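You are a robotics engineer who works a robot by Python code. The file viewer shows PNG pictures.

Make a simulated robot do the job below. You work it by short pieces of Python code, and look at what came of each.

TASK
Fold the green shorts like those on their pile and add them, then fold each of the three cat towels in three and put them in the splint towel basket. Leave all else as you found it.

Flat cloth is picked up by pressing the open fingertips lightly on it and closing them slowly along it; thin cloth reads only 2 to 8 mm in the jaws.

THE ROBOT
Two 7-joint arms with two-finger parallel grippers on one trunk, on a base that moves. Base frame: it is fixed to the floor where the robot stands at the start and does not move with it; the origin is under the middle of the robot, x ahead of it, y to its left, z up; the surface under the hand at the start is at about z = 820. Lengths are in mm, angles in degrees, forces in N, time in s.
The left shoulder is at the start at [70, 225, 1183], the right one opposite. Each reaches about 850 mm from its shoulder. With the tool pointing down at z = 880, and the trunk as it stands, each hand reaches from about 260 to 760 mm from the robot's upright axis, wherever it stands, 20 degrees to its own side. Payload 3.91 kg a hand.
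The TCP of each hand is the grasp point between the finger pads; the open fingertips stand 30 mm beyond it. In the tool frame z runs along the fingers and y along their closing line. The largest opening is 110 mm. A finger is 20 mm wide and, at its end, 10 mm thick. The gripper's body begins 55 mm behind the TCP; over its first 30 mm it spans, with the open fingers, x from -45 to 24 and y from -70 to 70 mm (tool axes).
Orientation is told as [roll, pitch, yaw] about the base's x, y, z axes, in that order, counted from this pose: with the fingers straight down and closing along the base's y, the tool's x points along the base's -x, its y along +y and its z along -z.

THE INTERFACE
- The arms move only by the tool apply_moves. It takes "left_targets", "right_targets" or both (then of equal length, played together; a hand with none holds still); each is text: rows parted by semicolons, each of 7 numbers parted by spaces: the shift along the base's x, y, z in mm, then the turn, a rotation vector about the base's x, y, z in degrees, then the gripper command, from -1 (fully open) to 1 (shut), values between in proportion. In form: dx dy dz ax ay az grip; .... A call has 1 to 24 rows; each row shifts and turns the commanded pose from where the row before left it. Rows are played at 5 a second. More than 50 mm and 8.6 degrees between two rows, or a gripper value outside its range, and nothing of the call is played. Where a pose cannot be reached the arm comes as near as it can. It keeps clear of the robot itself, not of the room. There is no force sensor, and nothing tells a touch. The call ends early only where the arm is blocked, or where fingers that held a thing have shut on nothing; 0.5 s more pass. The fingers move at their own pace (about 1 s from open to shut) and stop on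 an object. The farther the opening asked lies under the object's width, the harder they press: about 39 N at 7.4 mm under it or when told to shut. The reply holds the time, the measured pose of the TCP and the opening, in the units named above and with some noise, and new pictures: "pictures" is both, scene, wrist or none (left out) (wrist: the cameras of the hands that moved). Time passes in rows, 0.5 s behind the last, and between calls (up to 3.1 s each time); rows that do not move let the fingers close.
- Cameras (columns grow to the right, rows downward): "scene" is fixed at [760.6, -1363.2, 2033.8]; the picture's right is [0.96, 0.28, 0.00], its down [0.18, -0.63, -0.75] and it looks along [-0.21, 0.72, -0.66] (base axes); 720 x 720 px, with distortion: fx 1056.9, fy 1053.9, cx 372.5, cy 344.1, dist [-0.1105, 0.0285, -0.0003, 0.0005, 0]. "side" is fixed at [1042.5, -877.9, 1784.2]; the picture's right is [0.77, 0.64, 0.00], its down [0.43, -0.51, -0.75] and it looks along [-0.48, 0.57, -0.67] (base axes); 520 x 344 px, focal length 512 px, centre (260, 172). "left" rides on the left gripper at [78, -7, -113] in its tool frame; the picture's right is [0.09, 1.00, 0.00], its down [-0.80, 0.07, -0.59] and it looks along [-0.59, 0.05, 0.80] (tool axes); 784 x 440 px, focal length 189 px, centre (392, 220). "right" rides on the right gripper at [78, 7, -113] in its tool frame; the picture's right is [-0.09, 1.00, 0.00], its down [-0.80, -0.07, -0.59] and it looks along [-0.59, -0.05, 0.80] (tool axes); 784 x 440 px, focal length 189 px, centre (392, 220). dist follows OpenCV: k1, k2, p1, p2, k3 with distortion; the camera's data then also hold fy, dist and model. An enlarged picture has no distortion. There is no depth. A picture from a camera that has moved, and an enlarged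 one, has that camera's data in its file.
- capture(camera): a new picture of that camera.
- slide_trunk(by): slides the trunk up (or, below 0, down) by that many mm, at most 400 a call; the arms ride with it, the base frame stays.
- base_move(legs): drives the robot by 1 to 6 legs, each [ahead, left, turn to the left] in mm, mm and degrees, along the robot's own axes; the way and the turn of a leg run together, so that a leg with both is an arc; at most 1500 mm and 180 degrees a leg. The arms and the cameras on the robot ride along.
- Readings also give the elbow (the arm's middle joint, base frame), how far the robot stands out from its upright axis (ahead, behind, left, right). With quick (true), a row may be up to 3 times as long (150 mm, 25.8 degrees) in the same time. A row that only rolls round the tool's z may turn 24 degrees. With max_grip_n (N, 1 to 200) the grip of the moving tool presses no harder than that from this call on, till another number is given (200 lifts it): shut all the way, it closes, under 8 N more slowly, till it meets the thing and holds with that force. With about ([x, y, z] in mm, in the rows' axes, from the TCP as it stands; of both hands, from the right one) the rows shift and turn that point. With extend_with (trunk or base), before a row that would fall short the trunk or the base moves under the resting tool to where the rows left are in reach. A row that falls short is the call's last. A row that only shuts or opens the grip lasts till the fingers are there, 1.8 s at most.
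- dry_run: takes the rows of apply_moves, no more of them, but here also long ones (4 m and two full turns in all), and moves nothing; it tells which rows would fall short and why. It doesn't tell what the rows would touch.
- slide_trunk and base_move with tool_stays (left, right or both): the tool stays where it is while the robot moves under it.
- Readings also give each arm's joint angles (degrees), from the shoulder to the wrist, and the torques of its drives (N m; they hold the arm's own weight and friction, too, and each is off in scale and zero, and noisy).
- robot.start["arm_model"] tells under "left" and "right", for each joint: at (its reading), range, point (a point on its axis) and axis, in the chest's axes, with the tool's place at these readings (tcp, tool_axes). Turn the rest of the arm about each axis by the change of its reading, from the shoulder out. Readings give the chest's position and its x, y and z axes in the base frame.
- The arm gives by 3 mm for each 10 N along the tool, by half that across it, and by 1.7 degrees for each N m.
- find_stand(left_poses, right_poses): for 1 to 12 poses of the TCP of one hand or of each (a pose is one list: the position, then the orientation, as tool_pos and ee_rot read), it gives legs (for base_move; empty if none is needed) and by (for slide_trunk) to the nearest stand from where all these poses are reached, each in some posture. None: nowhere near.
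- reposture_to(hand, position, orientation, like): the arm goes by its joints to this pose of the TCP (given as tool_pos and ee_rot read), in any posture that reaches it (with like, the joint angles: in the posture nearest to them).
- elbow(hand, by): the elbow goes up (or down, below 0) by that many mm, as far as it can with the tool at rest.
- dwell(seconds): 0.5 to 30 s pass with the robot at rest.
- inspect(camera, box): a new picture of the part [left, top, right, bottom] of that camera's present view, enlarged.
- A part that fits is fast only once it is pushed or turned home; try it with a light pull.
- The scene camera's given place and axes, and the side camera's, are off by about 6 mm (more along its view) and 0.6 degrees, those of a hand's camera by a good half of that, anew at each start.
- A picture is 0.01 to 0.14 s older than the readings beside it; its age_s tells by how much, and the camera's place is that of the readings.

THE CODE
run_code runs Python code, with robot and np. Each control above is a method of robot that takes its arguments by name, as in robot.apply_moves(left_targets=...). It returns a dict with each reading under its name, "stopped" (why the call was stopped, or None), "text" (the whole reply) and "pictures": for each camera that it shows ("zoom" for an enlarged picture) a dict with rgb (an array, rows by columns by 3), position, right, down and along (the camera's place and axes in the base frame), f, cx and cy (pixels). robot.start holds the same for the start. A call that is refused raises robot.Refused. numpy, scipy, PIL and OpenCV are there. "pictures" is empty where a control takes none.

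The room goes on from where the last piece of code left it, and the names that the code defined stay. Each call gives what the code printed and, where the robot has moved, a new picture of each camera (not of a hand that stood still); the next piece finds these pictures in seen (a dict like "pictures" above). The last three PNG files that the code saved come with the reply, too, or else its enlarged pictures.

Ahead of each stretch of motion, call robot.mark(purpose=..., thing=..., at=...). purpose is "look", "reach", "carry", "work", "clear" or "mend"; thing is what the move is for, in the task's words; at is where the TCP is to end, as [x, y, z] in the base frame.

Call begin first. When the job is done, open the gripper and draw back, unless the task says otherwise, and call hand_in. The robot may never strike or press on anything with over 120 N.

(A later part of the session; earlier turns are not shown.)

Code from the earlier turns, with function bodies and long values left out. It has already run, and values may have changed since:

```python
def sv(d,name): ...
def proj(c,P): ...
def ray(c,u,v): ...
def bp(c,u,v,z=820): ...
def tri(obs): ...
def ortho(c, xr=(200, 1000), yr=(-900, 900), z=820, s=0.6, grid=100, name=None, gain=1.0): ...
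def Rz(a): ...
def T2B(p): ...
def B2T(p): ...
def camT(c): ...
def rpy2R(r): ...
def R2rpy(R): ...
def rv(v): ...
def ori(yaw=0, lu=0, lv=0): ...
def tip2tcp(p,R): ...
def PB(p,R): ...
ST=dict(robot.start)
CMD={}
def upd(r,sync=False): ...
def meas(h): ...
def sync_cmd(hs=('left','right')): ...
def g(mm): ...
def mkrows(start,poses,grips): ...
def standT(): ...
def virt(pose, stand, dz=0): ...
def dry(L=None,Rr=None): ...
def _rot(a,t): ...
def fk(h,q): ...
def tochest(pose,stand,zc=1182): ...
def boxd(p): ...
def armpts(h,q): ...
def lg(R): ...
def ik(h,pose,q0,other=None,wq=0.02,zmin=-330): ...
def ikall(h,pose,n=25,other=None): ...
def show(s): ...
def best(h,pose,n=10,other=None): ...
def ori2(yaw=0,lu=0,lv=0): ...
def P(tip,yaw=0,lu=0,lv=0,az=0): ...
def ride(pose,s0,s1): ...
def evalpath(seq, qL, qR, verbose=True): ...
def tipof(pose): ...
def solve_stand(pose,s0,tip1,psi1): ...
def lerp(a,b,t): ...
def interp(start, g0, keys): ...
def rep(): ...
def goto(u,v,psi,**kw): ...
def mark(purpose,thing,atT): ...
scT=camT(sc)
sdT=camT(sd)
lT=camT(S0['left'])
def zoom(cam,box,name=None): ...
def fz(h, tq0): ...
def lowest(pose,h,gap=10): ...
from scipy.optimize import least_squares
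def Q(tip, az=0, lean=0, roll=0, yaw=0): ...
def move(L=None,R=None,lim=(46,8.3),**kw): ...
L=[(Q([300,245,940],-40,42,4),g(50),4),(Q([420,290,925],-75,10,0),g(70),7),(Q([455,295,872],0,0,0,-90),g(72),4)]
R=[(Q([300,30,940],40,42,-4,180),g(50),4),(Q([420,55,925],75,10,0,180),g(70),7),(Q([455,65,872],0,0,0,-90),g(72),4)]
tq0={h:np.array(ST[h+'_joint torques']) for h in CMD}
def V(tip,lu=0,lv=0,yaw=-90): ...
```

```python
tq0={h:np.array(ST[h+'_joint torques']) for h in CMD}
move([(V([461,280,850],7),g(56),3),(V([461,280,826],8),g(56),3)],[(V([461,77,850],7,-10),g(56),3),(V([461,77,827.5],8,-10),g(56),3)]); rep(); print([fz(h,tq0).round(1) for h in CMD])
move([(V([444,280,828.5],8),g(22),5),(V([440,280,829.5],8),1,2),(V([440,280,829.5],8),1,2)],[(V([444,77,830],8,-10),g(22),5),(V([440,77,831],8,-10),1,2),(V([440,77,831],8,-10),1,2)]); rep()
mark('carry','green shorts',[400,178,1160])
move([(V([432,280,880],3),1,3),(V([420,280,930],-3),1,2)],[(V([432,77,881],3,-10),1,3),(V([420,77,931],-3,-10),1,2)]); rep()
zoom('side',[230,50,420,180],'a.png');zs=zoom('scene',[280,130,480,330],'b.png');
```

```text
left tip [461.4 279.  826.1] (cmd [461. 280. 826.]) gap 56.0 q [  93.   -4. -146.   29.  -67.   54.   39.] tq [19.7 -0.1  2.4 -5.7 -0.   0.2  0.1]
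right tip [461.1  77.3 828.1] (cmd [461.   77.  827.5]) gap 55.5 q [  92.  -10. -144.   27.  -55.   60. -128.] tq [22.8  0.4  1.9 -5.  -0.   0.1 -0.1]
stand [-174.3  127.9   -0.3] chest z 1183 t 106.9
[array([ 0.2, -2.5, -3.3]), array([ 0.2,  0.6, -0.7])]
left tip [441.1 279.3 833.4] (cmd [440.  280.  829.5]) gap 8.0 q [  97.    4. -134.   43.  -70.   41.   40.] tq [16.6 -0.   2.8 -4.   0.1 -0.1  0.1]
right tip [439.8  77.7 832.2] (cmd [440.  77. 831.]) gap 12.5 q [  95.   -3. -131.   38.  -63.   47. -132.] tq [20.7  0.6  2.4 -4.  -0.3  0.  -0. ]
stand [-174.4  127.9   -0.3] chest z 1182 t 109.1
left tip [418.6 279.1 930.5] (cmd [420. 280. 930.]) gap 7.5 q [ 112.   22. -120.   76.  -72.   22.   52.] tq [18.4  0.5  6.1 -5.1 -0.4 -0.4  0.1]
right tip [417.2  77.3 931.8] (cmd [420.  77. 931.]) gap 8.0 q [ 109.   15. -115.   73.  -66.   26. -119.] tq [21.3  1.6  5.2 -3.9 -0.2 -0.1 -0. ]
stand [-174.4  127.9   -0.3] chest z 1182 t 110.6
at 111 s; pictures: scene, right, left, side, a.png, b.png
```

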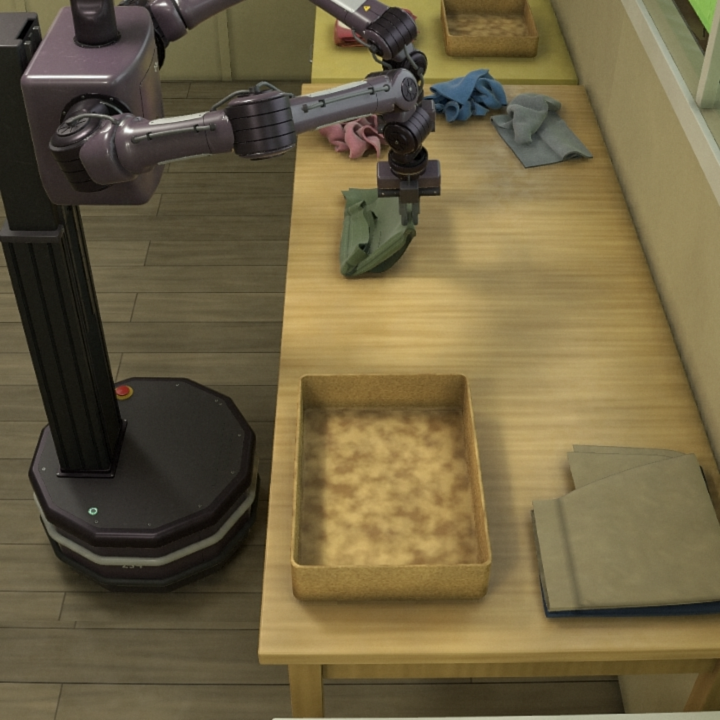

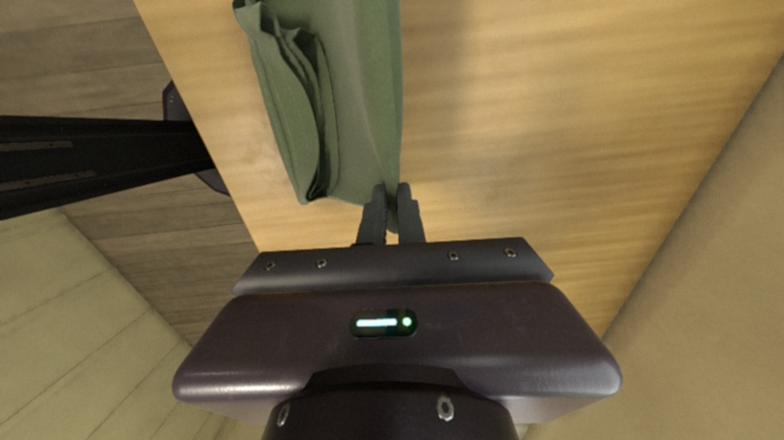

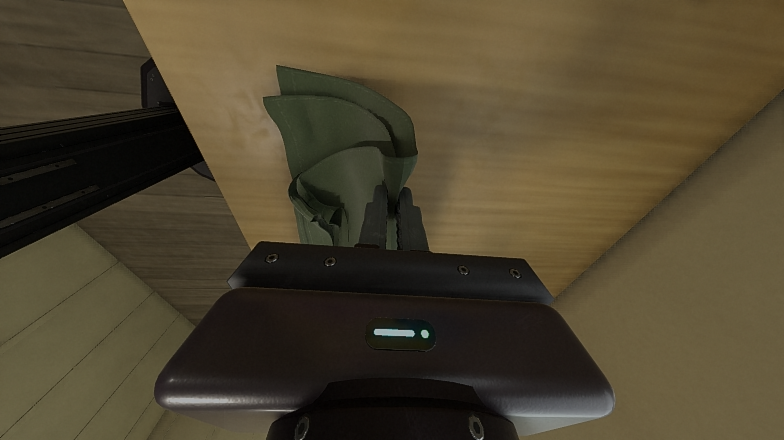

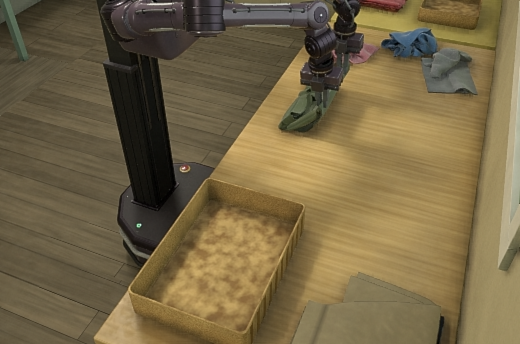

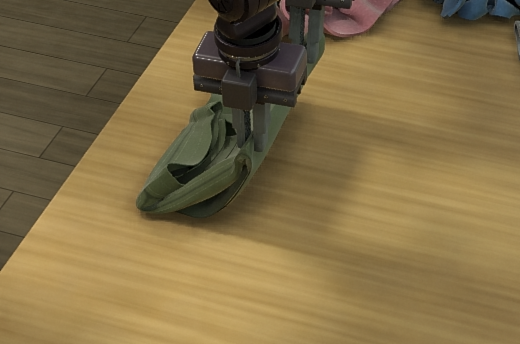

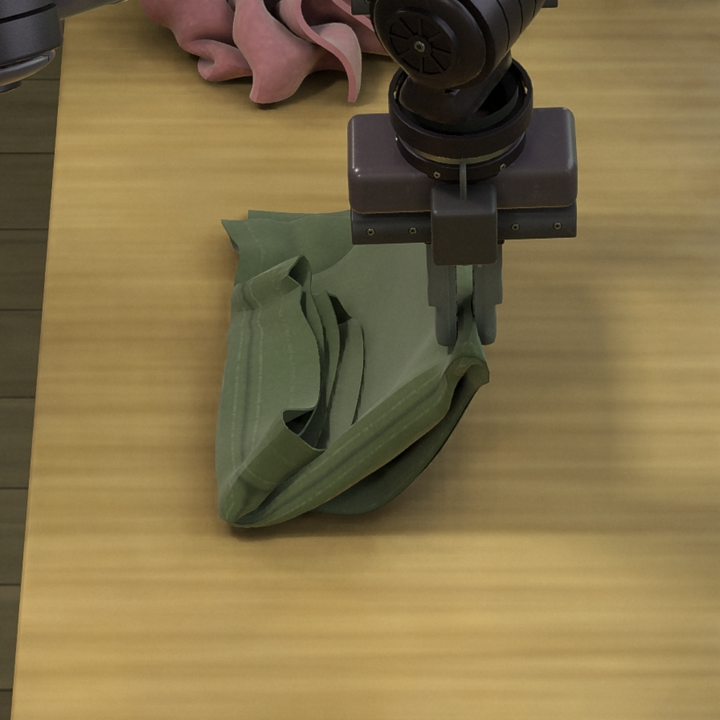

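```python
mark('carry','green shorts',[440,178,1170])
move([(V([415,280,1030],-8),1,4),(V([460,280,1145],-22),1,6)],[(V([415,77,1031],-8,-8),1,4),(V([460,77,1145],-22,-8),1,6)]); rep()
zoom('side',[230,0,420,150],'a.png');zs=zoom('scene',[310,90,530,310],'b.png');
```

```text
left tip [ 459.1  279.3 1144.3] (cmd [ 460.  280. 1145.]) gap 7.5 q [ 136.   22. -122.   77.  -73.   27.   53.] tq [17.2  1.3  5.7 -6.2  0.1 -0.9  0.2]
right tip [ 458.8   77.4 1145. ] (cmd [ 460.   77. 1145.]) gap 7.8 q [ 131.   13. -112.   71.  -72.   27. -118.] tq [19.8  2.8  4.7 -5.6 -0.  -0.6  0. ]
stand [-174.4  127.9   -0.3] chest z 1183 t 113.2
at 113 s; pictures: scene, right, left, side, a.png, b.png
```

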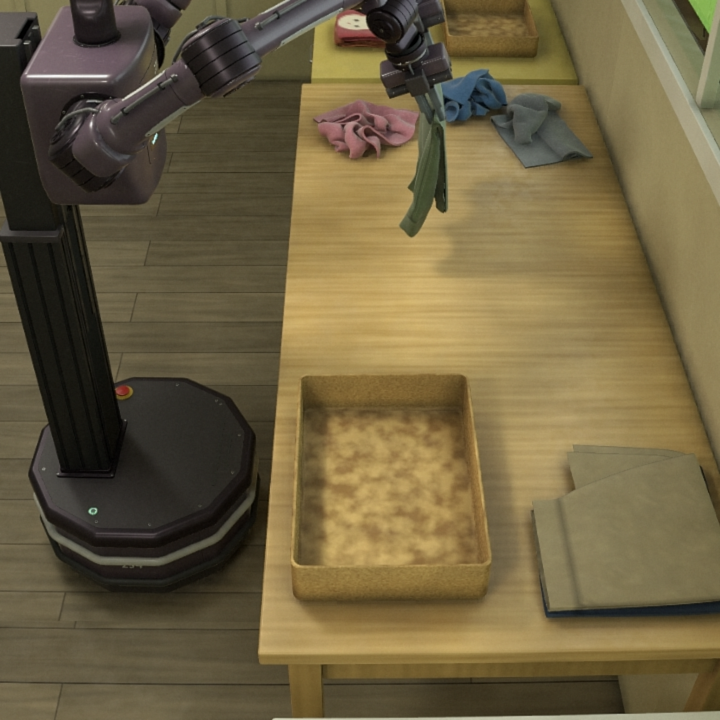

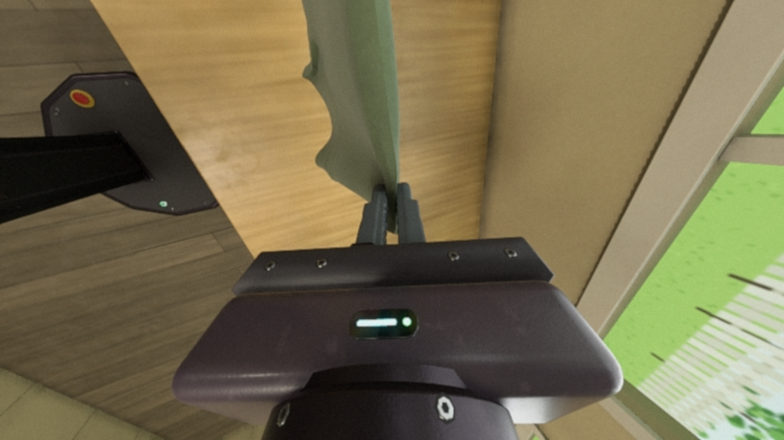

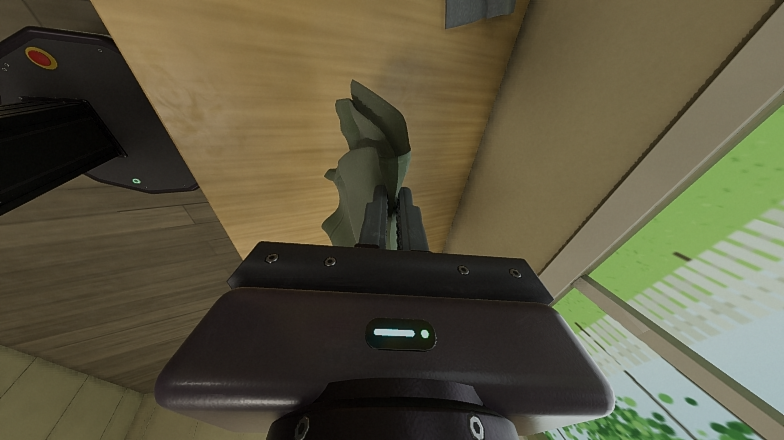

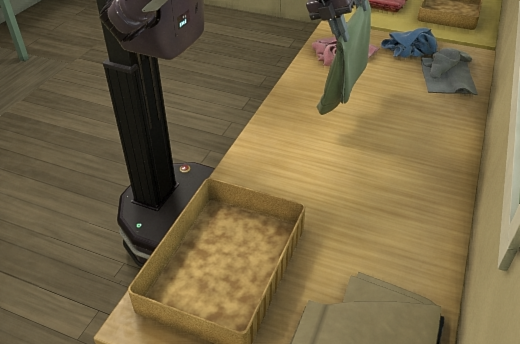

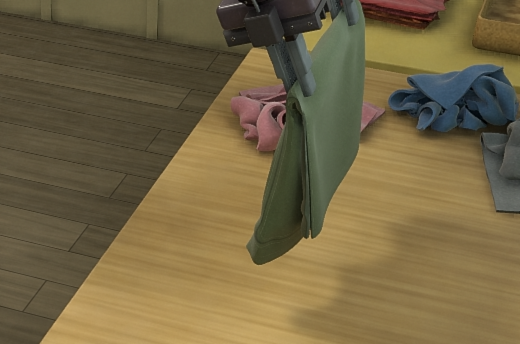

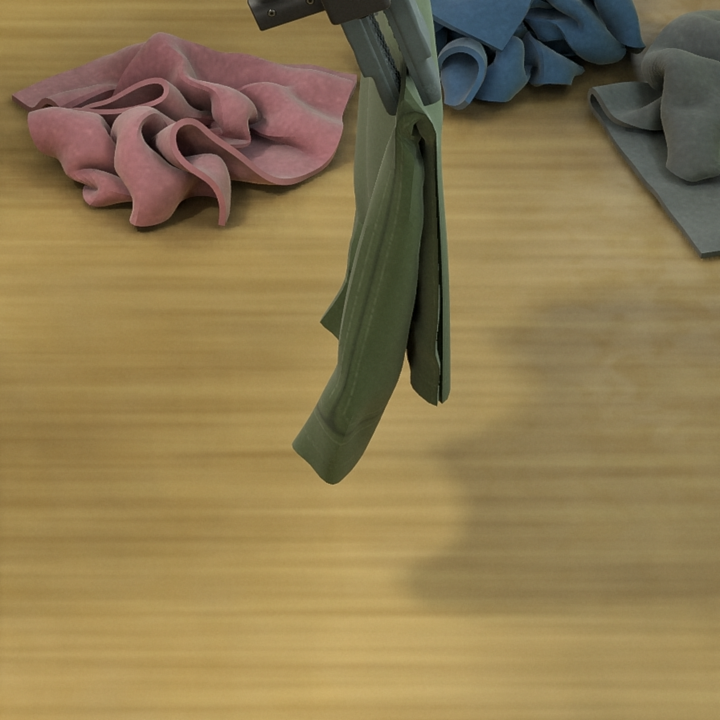

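```python
za=zoom('scene',[500,420,720,640]); zb=zoom('side',[280,240,480,344])
zl0=lT
# same corners in scene, side and the first left picture
print('hem top',tri([(za,214,103),(zb,184,167)]),'waist',tri([(za,104,259),(zb,77,231)]),'fold',tri([(za,626,111),(zb,419,246)]))
def zoomcam(c,box,W):
    s=W/(box[2]-box[0]); return lambda x,y:(box[0]+x/s,box[1]+y/s)
f=zoomcam(lT,[0,200,220,330],784)
for nm,a,b in (('hem top',(214,103),(345,185)),('waist',(104,259),(121,141)),('fold',(626,111),(567,338))):
    pass
zl1=camT(robot.start['pictures']['left'])
ortho(zl1,xr=(540,920),yr=(-760,-340),z=845,s=2,grid=50,name='a.png',gain=1.5)
ortho(zl1,xr=(540,920),yr=(-760,-340),z=860,s=2,grid=50,name='b.png',gain=1.5)
for v in (-700,-720,-740):
    o,d=ray(scT,291,700); p=o+d*(v-o[1])/d[1]; o,d=ray(scT,322,700); q=o+d*(v-o[1])/d[1]; print(p.round(),q.round())
print(ST['stands out'])
print('hang',tri([(zoom('scene',[310,90,530,310]),330,484),(zoom('side',[230,0,420,150]),258,264)]))
```

```text
hem top (array([ 650.86939822, -392.50982666,  811.29483988]), [0.6, 0.6]) waist (array([ 583.96254564, -491.98122246,  810.32244845]), [0.2, 0.2]) fold (array([ 858.50182076, -387.23382453,  799.18618134]), [2.4, 2.4])
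[ 218. -700.  600.] [ 264. -700.  599.]
[ 220. -720.  635.] [ 266. -720.  634.]
[ 223. -740.  669.] [ 267. -740.  669.]
[650.0, 260.0, 400.0, 350.0]
hang (array([423.28895032,  99.41050747, 880.26103452]), [2.5, 2.5])
at 117 s; pictures: a.png, b.png
```

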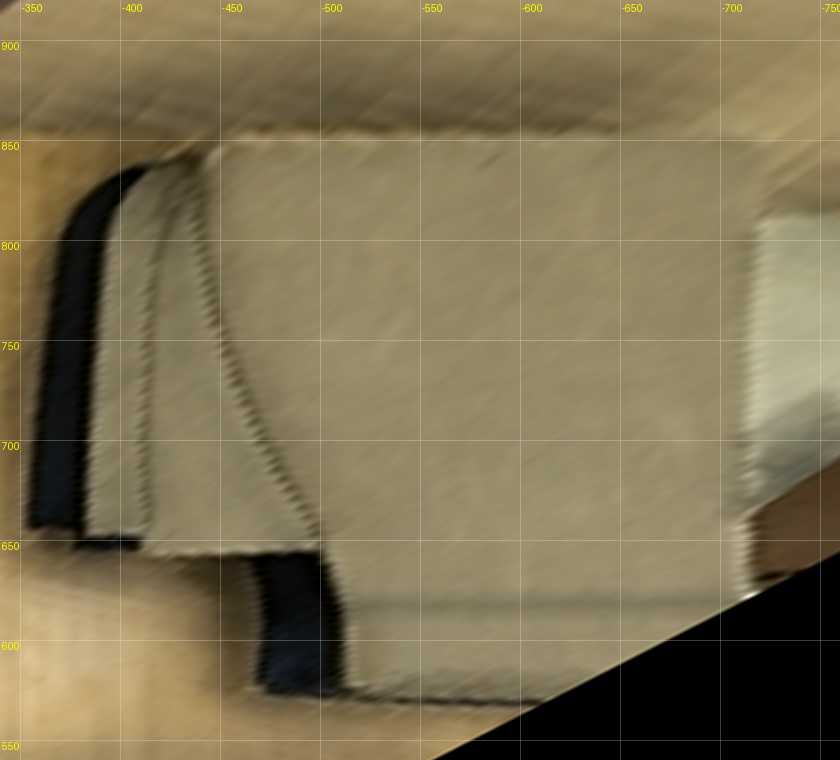

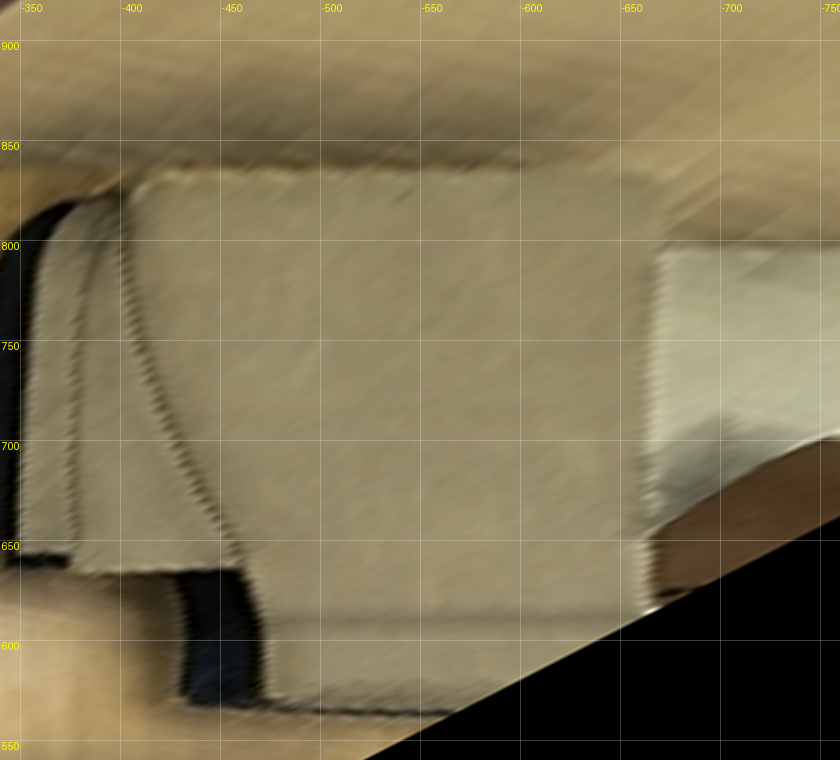

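```python
sP=(80,-385,-12)
path=[(590,1100,-22),(625,1025,-22),(720,945,-26),(790,885,-30),(818,866,-30)]
Lk=[V([u,-466,z],lu) for u,z,lu in path]; Rk=[V([u,-669,z],lu,-5) for u,z,lu in path]
print(dry([virt(p,sP) for p in Lk],[virt(p,sP) for p in Rk])['text'])
print(lowest(Lk[-1],'left',40))
o,d=ray(scT,719,172); 
for uu in (882,860,840): print((o+d*(uu-o[0])/d[0]).round())
zl=zoom('left',[440,60,784,400],'a.png')
for px in ((783,10),(540,270)):
    o,d=ray(camT(seen['left']) if 'left' in seen else zl,*px) 
```

```text
every row is in reach
{'body': np.float64(905.0), 'tips': np.float64(851.0), 'cam': np.float64(959.0), 'wrist': np.float64(988.0), 'umax': np.float64(844.0)}
[ 882. -149. 1175.]
[ 860. -203. 1209.]
[ 840. -253. 1240.]
at 117 s; pictures: scene, side, a.png
```

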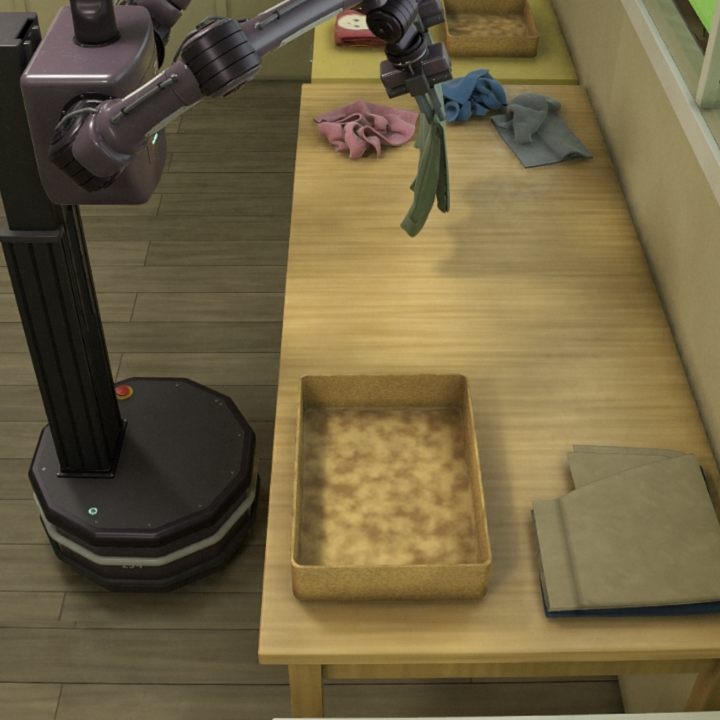

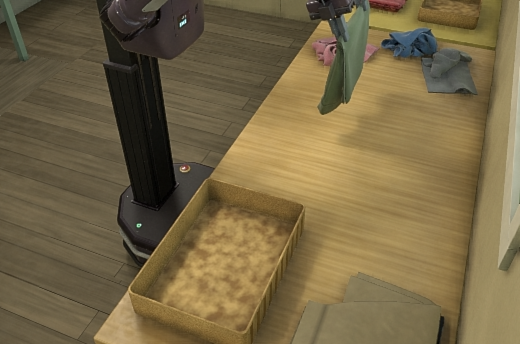

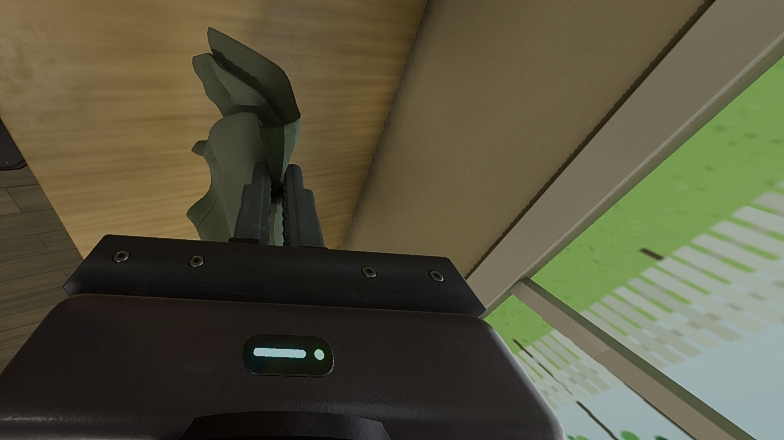

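```python
mark('carry','green shorts',[575,-568,1135])
goto(*sP); rep()
move([(V([590,-466,1112],-22),1,7)],[(V([590,-669,1112],-22,-5),1,7)]); rep()
zoom('side',[240,160,500,344],'a.png');zs=zoom('scene',[440,330,720,650],'b.png');
```

```text
left tip [ 731.8 -359.3 1144.2] (cmd [ 731.8 -359.3 1144.2]) gap 7.5 q [ 136.   22. -122.   77.  -73.   27.   53.] tq [17.5  1.1  6.  -6.1  0.  -0.9  0.1]
right tip [ 691.1 -557.1 1144.5] (cmd [ 691.1 -557.1 1144.5]) gap 7.8 q [ 131.   14. -112.   71.  -72.   27. -118.] tq [20.1  3.8  4.7 -5.3 -0.  -0.6  0. ]
stand [  83.2 -385.8  -11.9] chest z 1183 t 120.9
left tip [ 588.4 -469.1 1112.4] (cmd [ 590. -466. 1112.]) gap 7.5 q [ 144.    9. -116.   97.  -70.   29.   95.] tq [12.7  4.7  4.5 -6.9 -0.5 -0.5  0.1]
right tip [ 588.4 -670.3 1112.2] (cmd [ 590. -669. 1112.]) gap 7.8 q [ 137.   43. -115.  101.  -72.   22. -131.] tq [15.5 -3.3  6.7 -4.9  0.4 -0.5  0. ]
stand [  83.2 -385.9  -11.9] chest z 1182 t 122.8
at 123 s; pictures: scene, right, left, side, a.png, b.png
```

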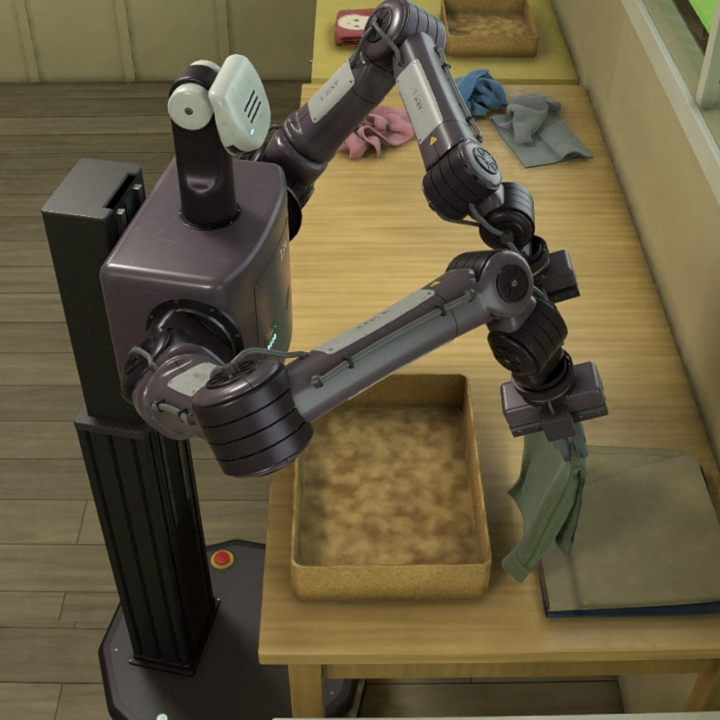

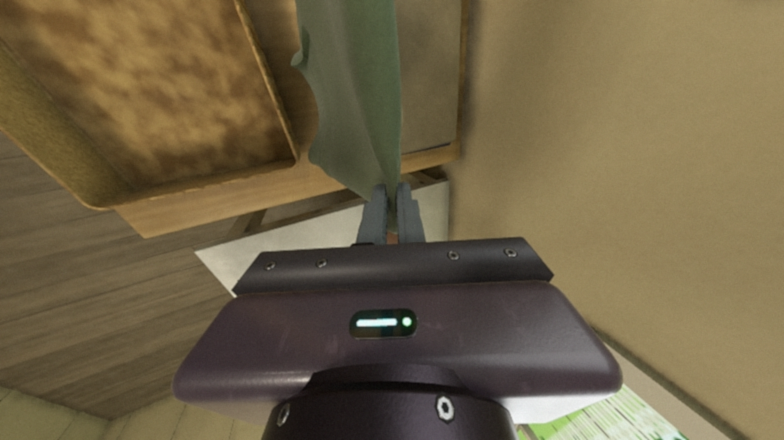

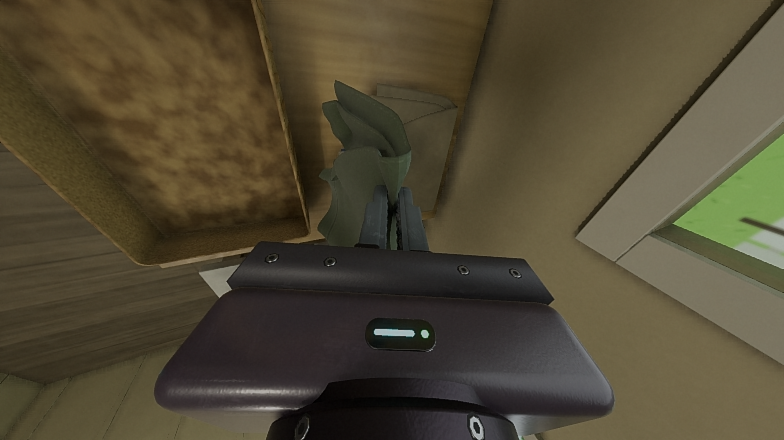

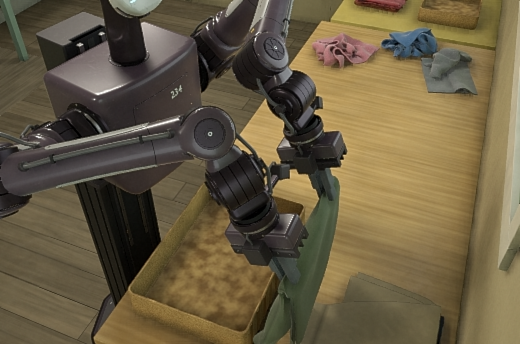

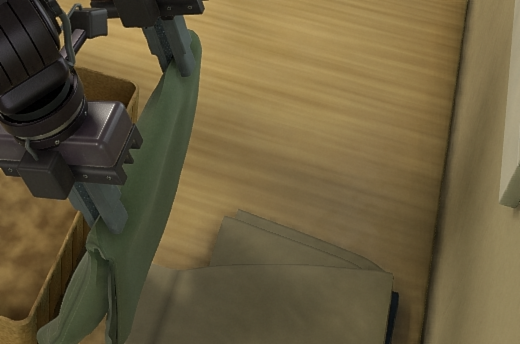

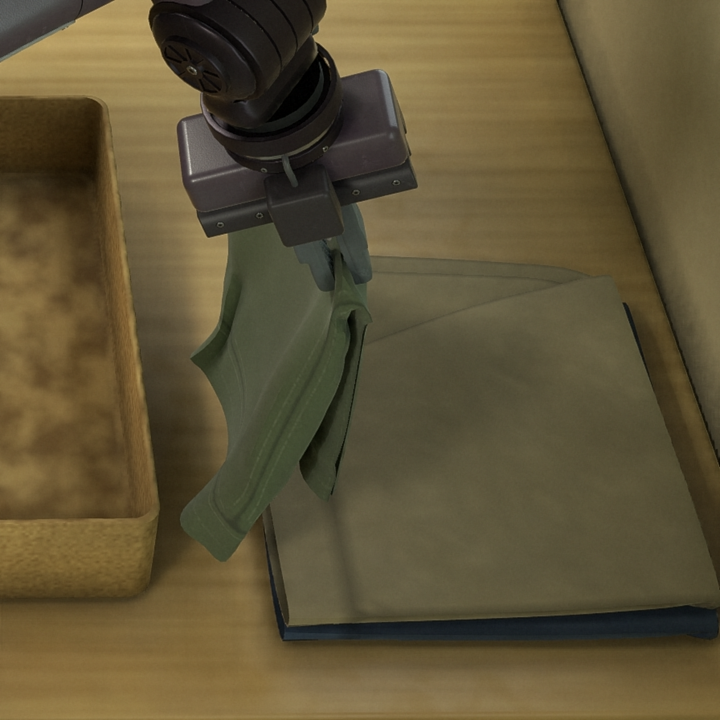

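```python
mark('carry','green shorts',[803,-568,894])
path=[(622,1080,-22,3),(655,1018,-22,3),(735,942,-26,5),(795,890,-30,4),(816,872,-30,3)]
move([(V([u,-464,z],lu),1,n) for u,z,lu,n in path],[(V([u,-667,z],lu,-5),1,n) for u,z,lu,n in path]); rep()
zoom('side',[260,190,500,344],'a.png');zs=zoom('scene',[480,400,720,640],'b.png');ortho(zs,xr=(500,920),yr=(-760,-340),z=852,s=2,grid=50,name='c.png',gain=1.3);
```

```text
left tip [ 814.9 -466.   873.4] (cmd [ 816. -464.  872.]) gap 7.5 q [ 100.   -1. -128.   50.  -53.    3.   70.] tq [20.5  1.8  4.1 -5.2  0.2 -0.7  0.1]
right tip [ 815.4 -667.1  873.9] (cmd [ 816. -667.  872.]) gap 8.0 q [  96.   12. -124.   45.  -39.   16. -143.] tq [22.5  0.6  3.2 -4.9  0.8 -0.6 -0. ]
stand [  83.2 -385.9  -11.9] chest z 1183 t 127.0
at 127 s; pictures: scene, right, left, side, a.png, b.png, c.png
```

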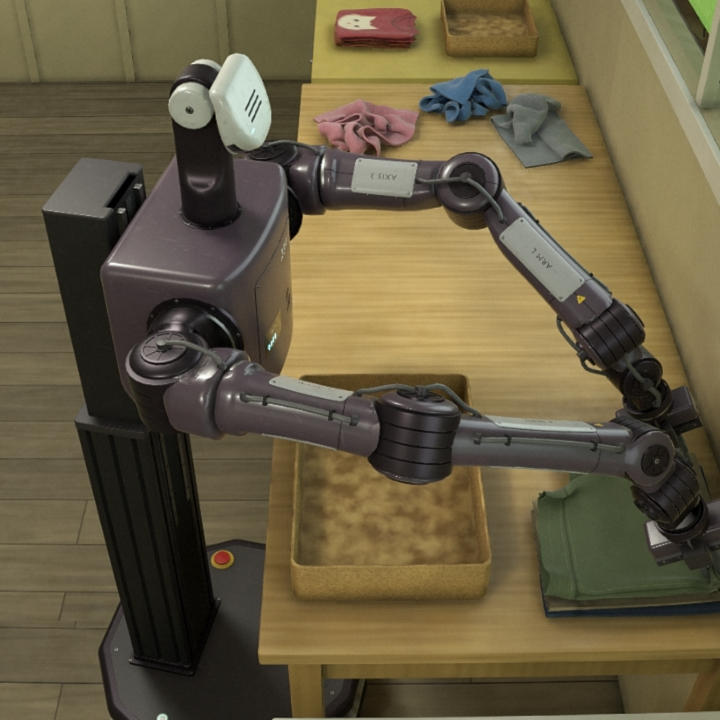

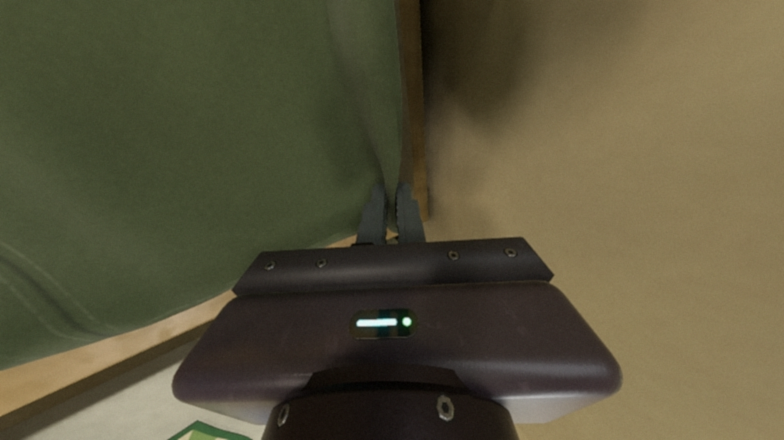

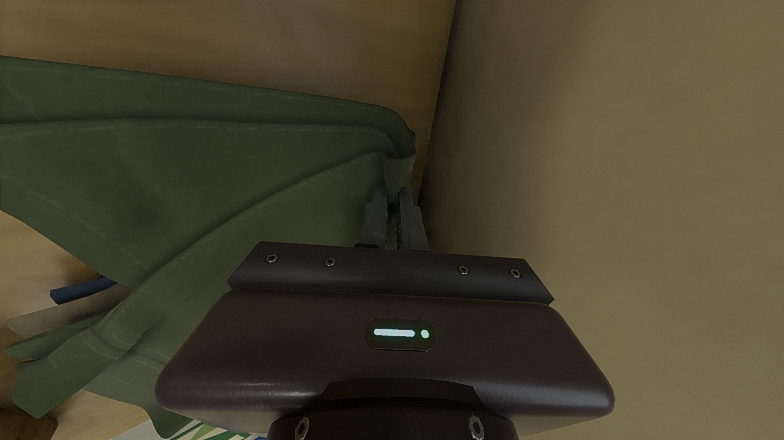

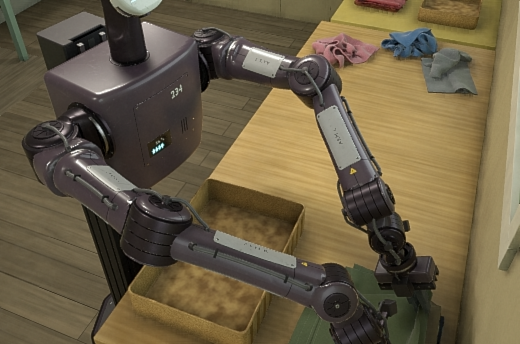

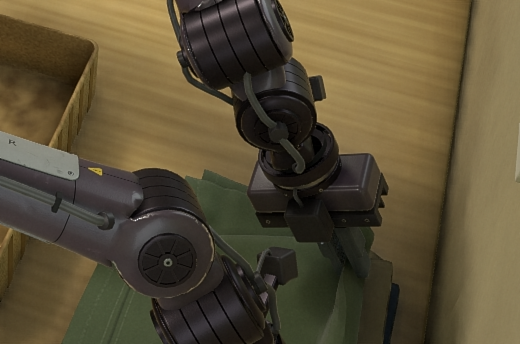

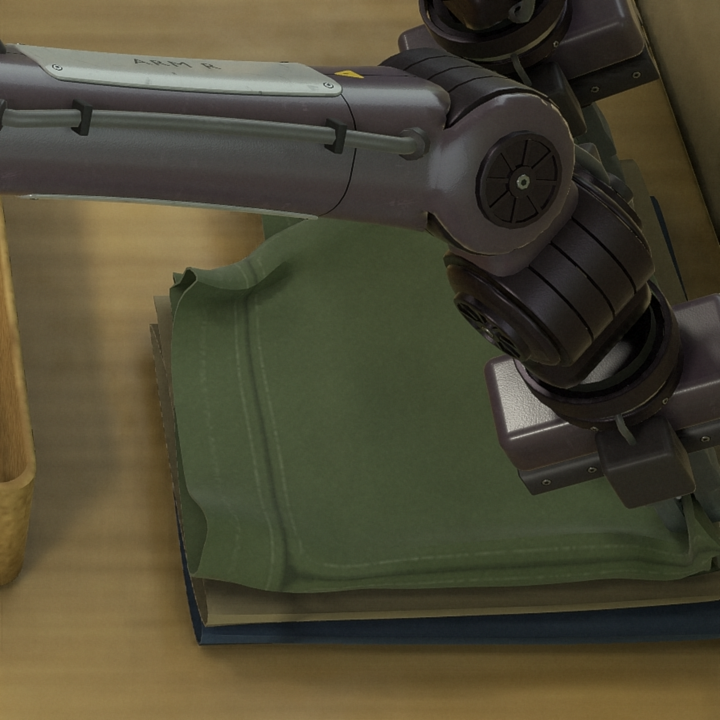

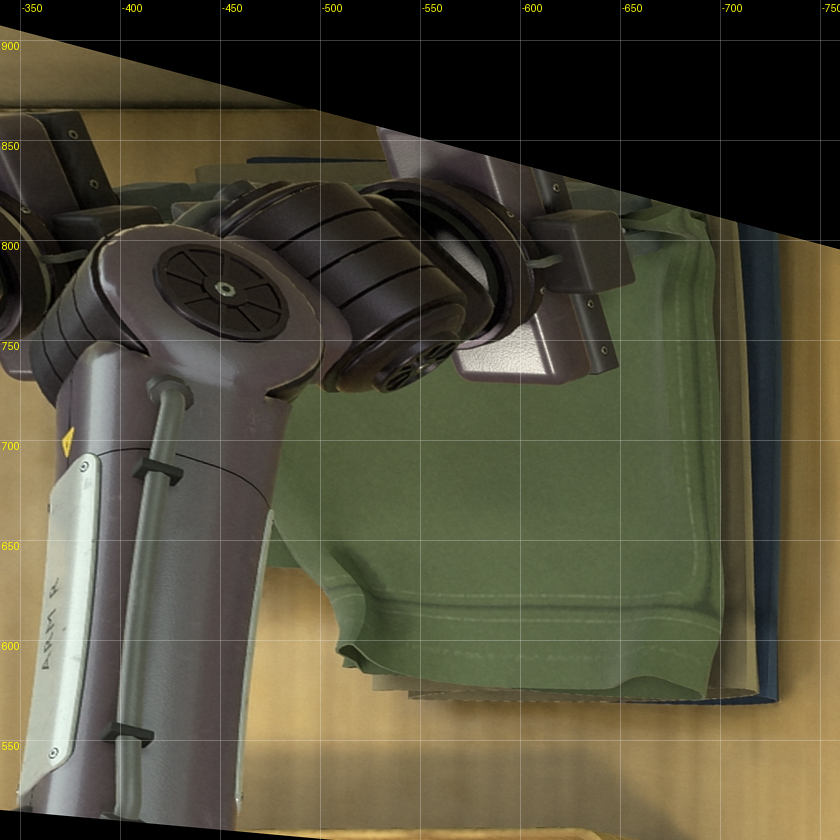

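```python
mark('clear','green shorts',[700,-500,1030])
path=[(831,880,-30,g(36),3),(836,886,-30,g(36),1),(822,930,-28,g(40),3),(720,1000,-20,g(50),5)]
print(lowest(V([836,-464,886],-30),'left',36))
L=[(V([u,-464,z],lu),gr,n) for u,z,lu,gr,n in path]; R=[(V([u,-667,z],lu,-5),gr,n) for u,z,lu,gr,n in path]
L[-1]=(V([680,-330,1010],-18),g(60),6); R[-1]=(V([660,-600,1010],-18,-3),g(60),6)
move(L,R); rep()
zoom('side',[260,190,500,344],'a.png');zs=zoom('scene',[480,400,720,640],'b.png');
zl=zoom('left',[200,60,600,285],'c.png')
```

```text
{'body': np.float64(925.0), 'tips': np.float64(872.0), 'cam': np.float64(979.0), 'wrist': np.float64(1008.0), 'umax': np.float64(860.0)}
left tip [ 679.5 -330.  1011.3] (cmd [ 680. -330. 1010.]) gap 59.5 q [ 126.   32. -120.   97.  -72.   12.   74.] tq [15.6 -1.8  7.9 -4.4  0.2 -0.4  0.1]
right tip [ 660.8 -598.9 1012.3] (cmd [ 660. -600. 1010.]) gap 60.0 q [ 121.   24. -116.   86.  -65.   17. -128.] tq [19.  -0.4  7.  -3.7  0.6 -0.2  0. ]
stand [  83.2 -385.9  -11.9] chest z 1184 t 131.0
at 131 s; pictures: scene, right, left, side, a.png, b.png, c.png
```

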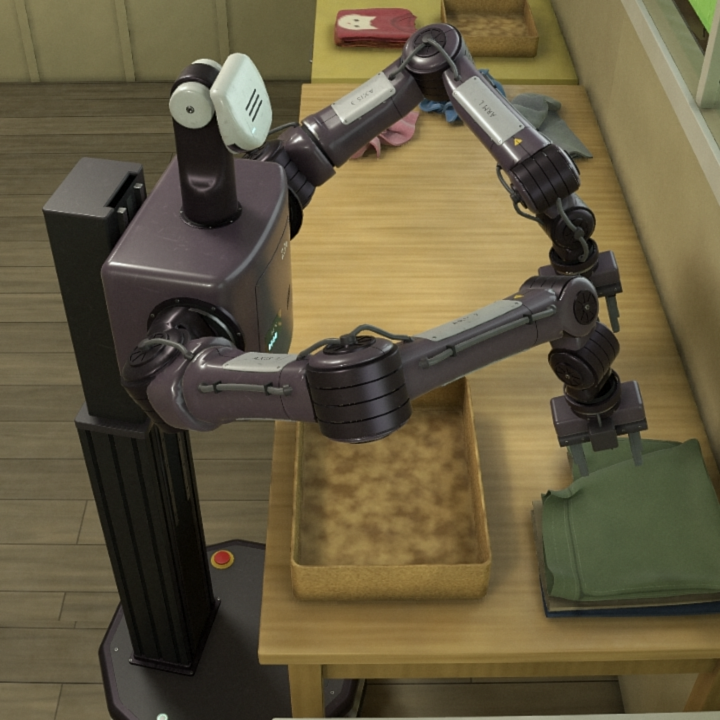

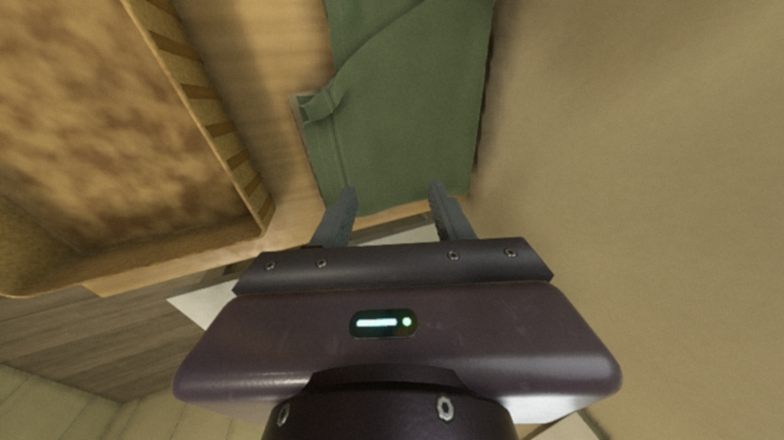

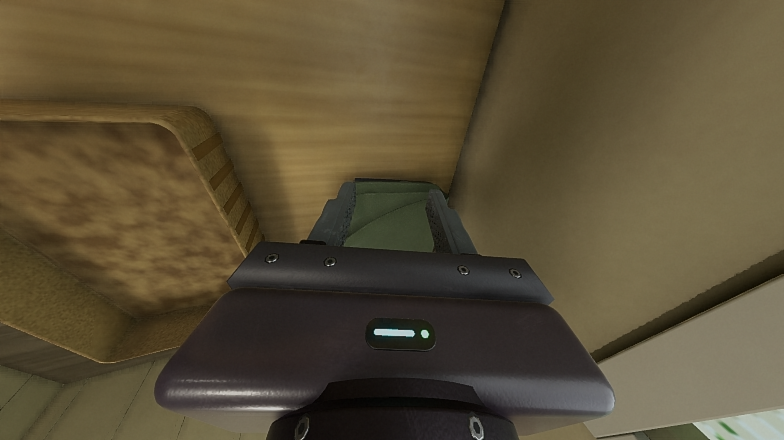

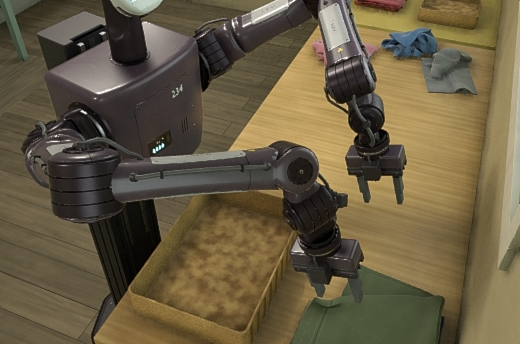

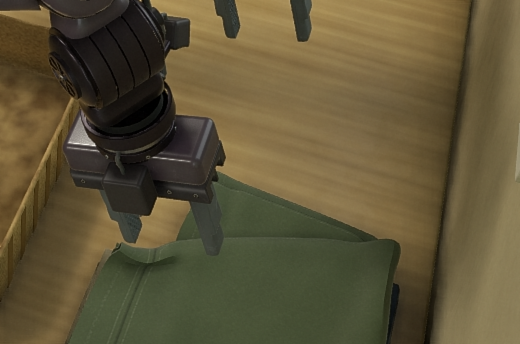

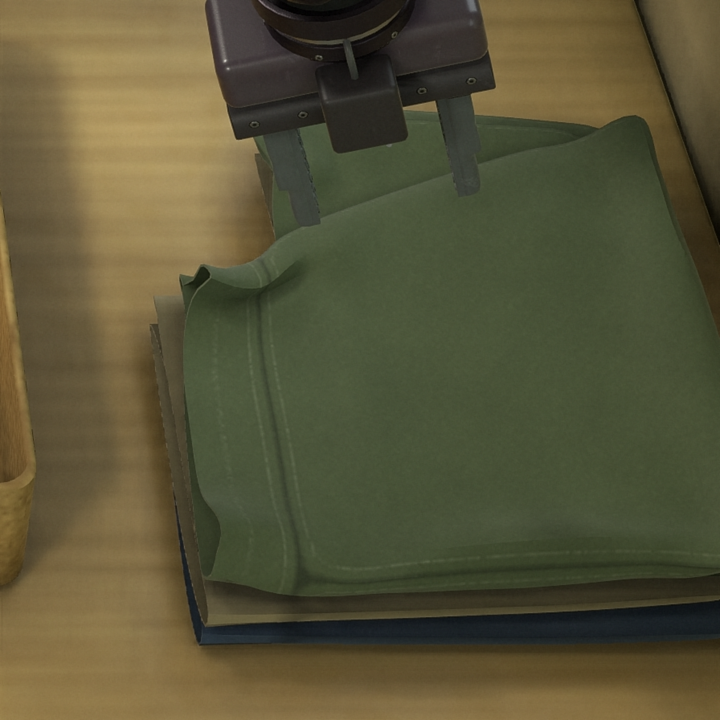

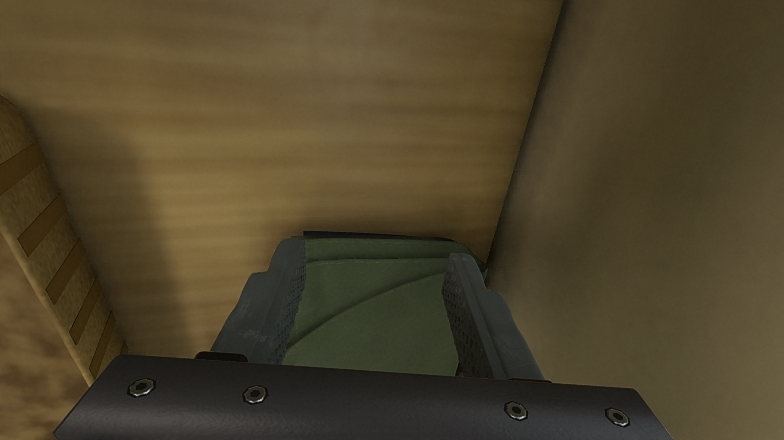

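```python
zf=zoom('scene',[425,0,545,70],'a.png'); zoom('side',[400,0,500,40],'b.png'); zoom('scene',[305,55,605,205],'c.png')
for z in (820,840,860): print(z,bp(scT,446,56,z).round(),bp(scT,536,56,z).round(), bp(scT,443,33,z+78).round(),bp(scT,539,33,z+78).round(),bp(scT,577,79,z).round())
```

```text
820 [551. 983. 820.] [783. 983. 820.] [538. 951. 898.] [779. 952. 898.] [869. 855. 820.]
840 [548. 941. 840.] [776. 941. 840.] [535. 907. 918.] [771. 908. 918.] [860. 816. 840.]
860 [544. 900. 860.] [768. 900. 860.] [531. 864. 938.] [764. 864. 938.] [851. 776. 860.]
at 131 s; pictures: a.png, b.png, c.png
```

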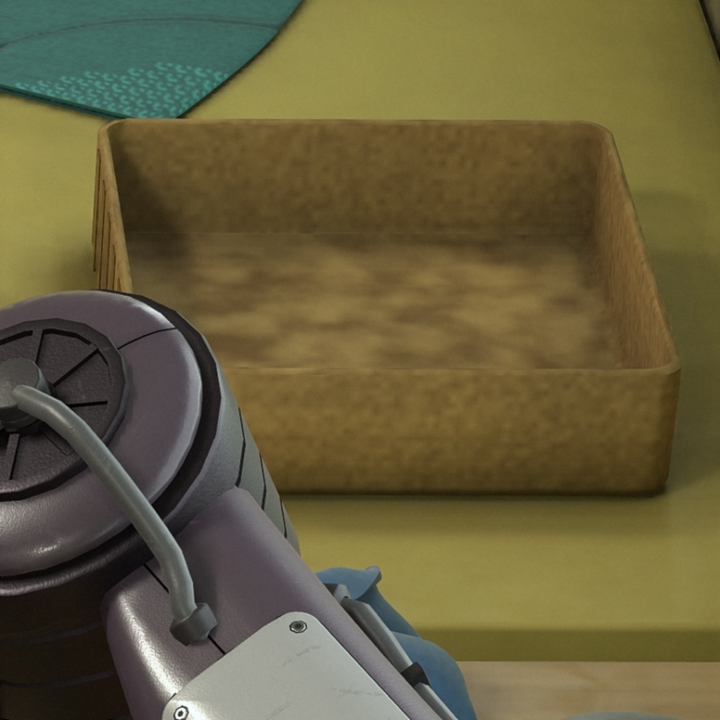

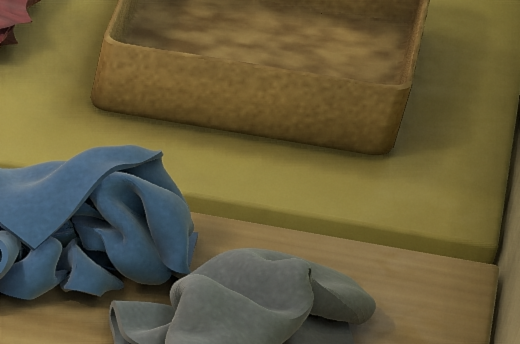

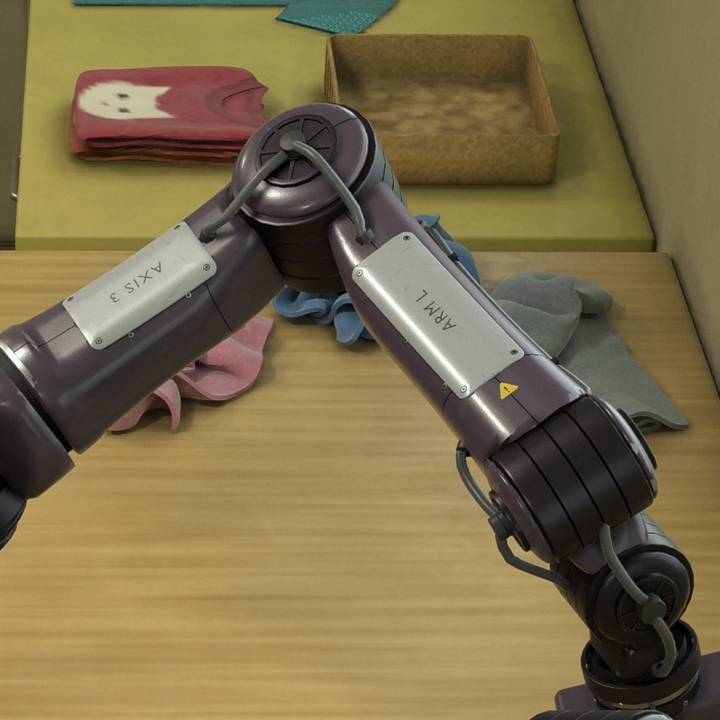

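```python
pairs=[((464.6,35.4),(468.5,43.8),(466.5,38.5)),((277.7,361.5),(273,367.7),(279,360)),((277.7,71.5),(278.5,77.7),(279,73)),((277.7,4.6),(280,6.9),(279,5.5)),
 ((694.6,35.4),(699,47.7),(696,38.5)),((714.6,237.7),(716,253.8),None),((714.6,-161.5),(721.5,-150),None)]
obs=[(proj(scT,[*a,822]),proj(sdT,[*b,822]),None if c is None else np.array([*c,822.5]),822.5 if c else 828) for a,b,c in pairs]
f1=lambda x,y:(500+x*220/720,420+y*220/720)
def viaz(zc,full,x,y):
    o,d=ray(zc,x,y); return proj(full,o+d*1000)
obs.append((viaz(za,scT,214,103),viaz(zb,sdT,184,167),None,838)); obs.append((viaz(za,scT,104,259),viaz(zb,sdT,77,231),None,845))
def adj(c,x):
    d=dict(c); A=rv(x[:3])
    for k in('right','down','along'): d[k]=A@np.array(c[k])
    d['position']=np.array(c['position'])+x[3:6]; return d
def res(x):
    a,b=adj(scT,x[:6]),adj(sdT,x[6:12]); r=[x[:3]/.4,x[3:6]/5,x[6:9]/.4,x[9:12]/5]
    for i,(p,q,t,z) in enumerate(obs):
        X=x[12+3*i:15+3*i]; r+=[(proj(a,X)-p)/.5,(proj(b,X)-q)/.4,[(X[2]-z)/3]]
        if t is not None: r.append((X-t)/1.5)
    return np.concatenate(r)
x0=np.concatenate([np.zeros(12)]+[bp(scT,*o[0],o[3]) for o in obs]); s=least_squares(res,x0); CAL={'scene':s.x[:6],'side':s.x[6:12]}; print(s.x[:12].round(2),s.cost)
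def zoom(cam,box,name=None):
    z=robot.inspect(camera=cam,box=[int(b) for b in box])['pictures']['zoom']
    if name: sv(z,name)
    z=camT(z); return adj(z,CAL[cam]) if cam in CAL else z
def cap(cam):
    z=camT(robot.capture(camera=cam)['pictures'][cam]); return adj(z,CAL[cam]) if cam in CAL else z
SC=adj(scT,CAL['scene']); SD=adj(sdT,CAL['side'])
for o in obs: print(tri([(SC,*o[0]),(SD,*o[1])]))
zoom('side',[305,20,485,125],'a.png');
```

```text
[-0.02 -0.23  0.23  3.18 -0.57  2.65 -0.22  0.3  -0.47 -7.32  3.03 -2.08] 7.080983508982061
(array([466.85606521,  40.85090286, 820.07441029]), [0.1, 0.1])
(array([278.35128858, 353.33049919, 827.79793195]), [0.3, 0.3])
(array([279.22055693,  72.15904845, 823.28978001]), [0.7, 0.7])
(array([279.59852035,   3.58089921, 823.35876519]), [0.2, 0.2])
(array([696.70107876,  36.96614784, 824.1839545 ]), [0.3, 0.3])
(array([715.30203742, 236.91474562, 826.07033802]), [0.2, 0.2])
(array([ 717.47368942, -159.56534971,  824.58318876]), [0.2, 0.2])
(array([ 647.45579602, -418.26959871,  841.56617006]), [0.3, 0.3])
(array([ 582.32543897, -513.95089948,  839.85606111]), [0.0, 0.0])
at 131 s; pictures: a.png
```

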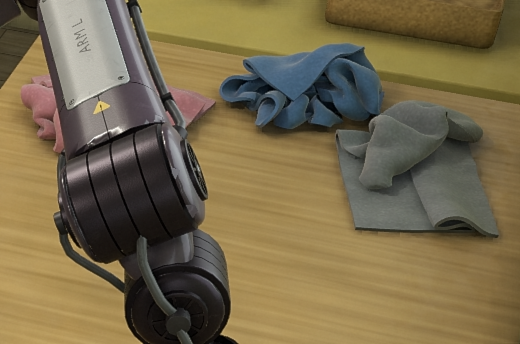

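```python
mark('reach','grey cat towel',[690,440,1040])
goto(80,400,0); rep()
zoom('scene',[470,70,620,200],'a.png'); zoom('side',[410,35,490,105],'b.png'); zr=zoom('right',[250,0,600,200],'c.png')
```

```text
left tip [ 640.9  579.  1011.5] (cmd [ 640.9  579.  1011.5]) gap 59.5 q [ 126.   32. -120.   97.  -72.   12.   74.] tq [15.9 -0.4  8.3 -4.   0.2 -0.3  0.2]
right tip [ 682.3  313.  1011.6] (cmd [ 682.3  313.  1011.6]) gap 60.0 q [ 121.   24. -116.   86.  -65.   17. -128.] tq [19.6 -0.   7.1 -3.2  0.5 -0.2  0. ]
stand [ 68.6 390.8   1.2] chest z 1184 t 135.6
at 136 s; pictures: scene, right, left, side, a.png, b.png, c.png
```

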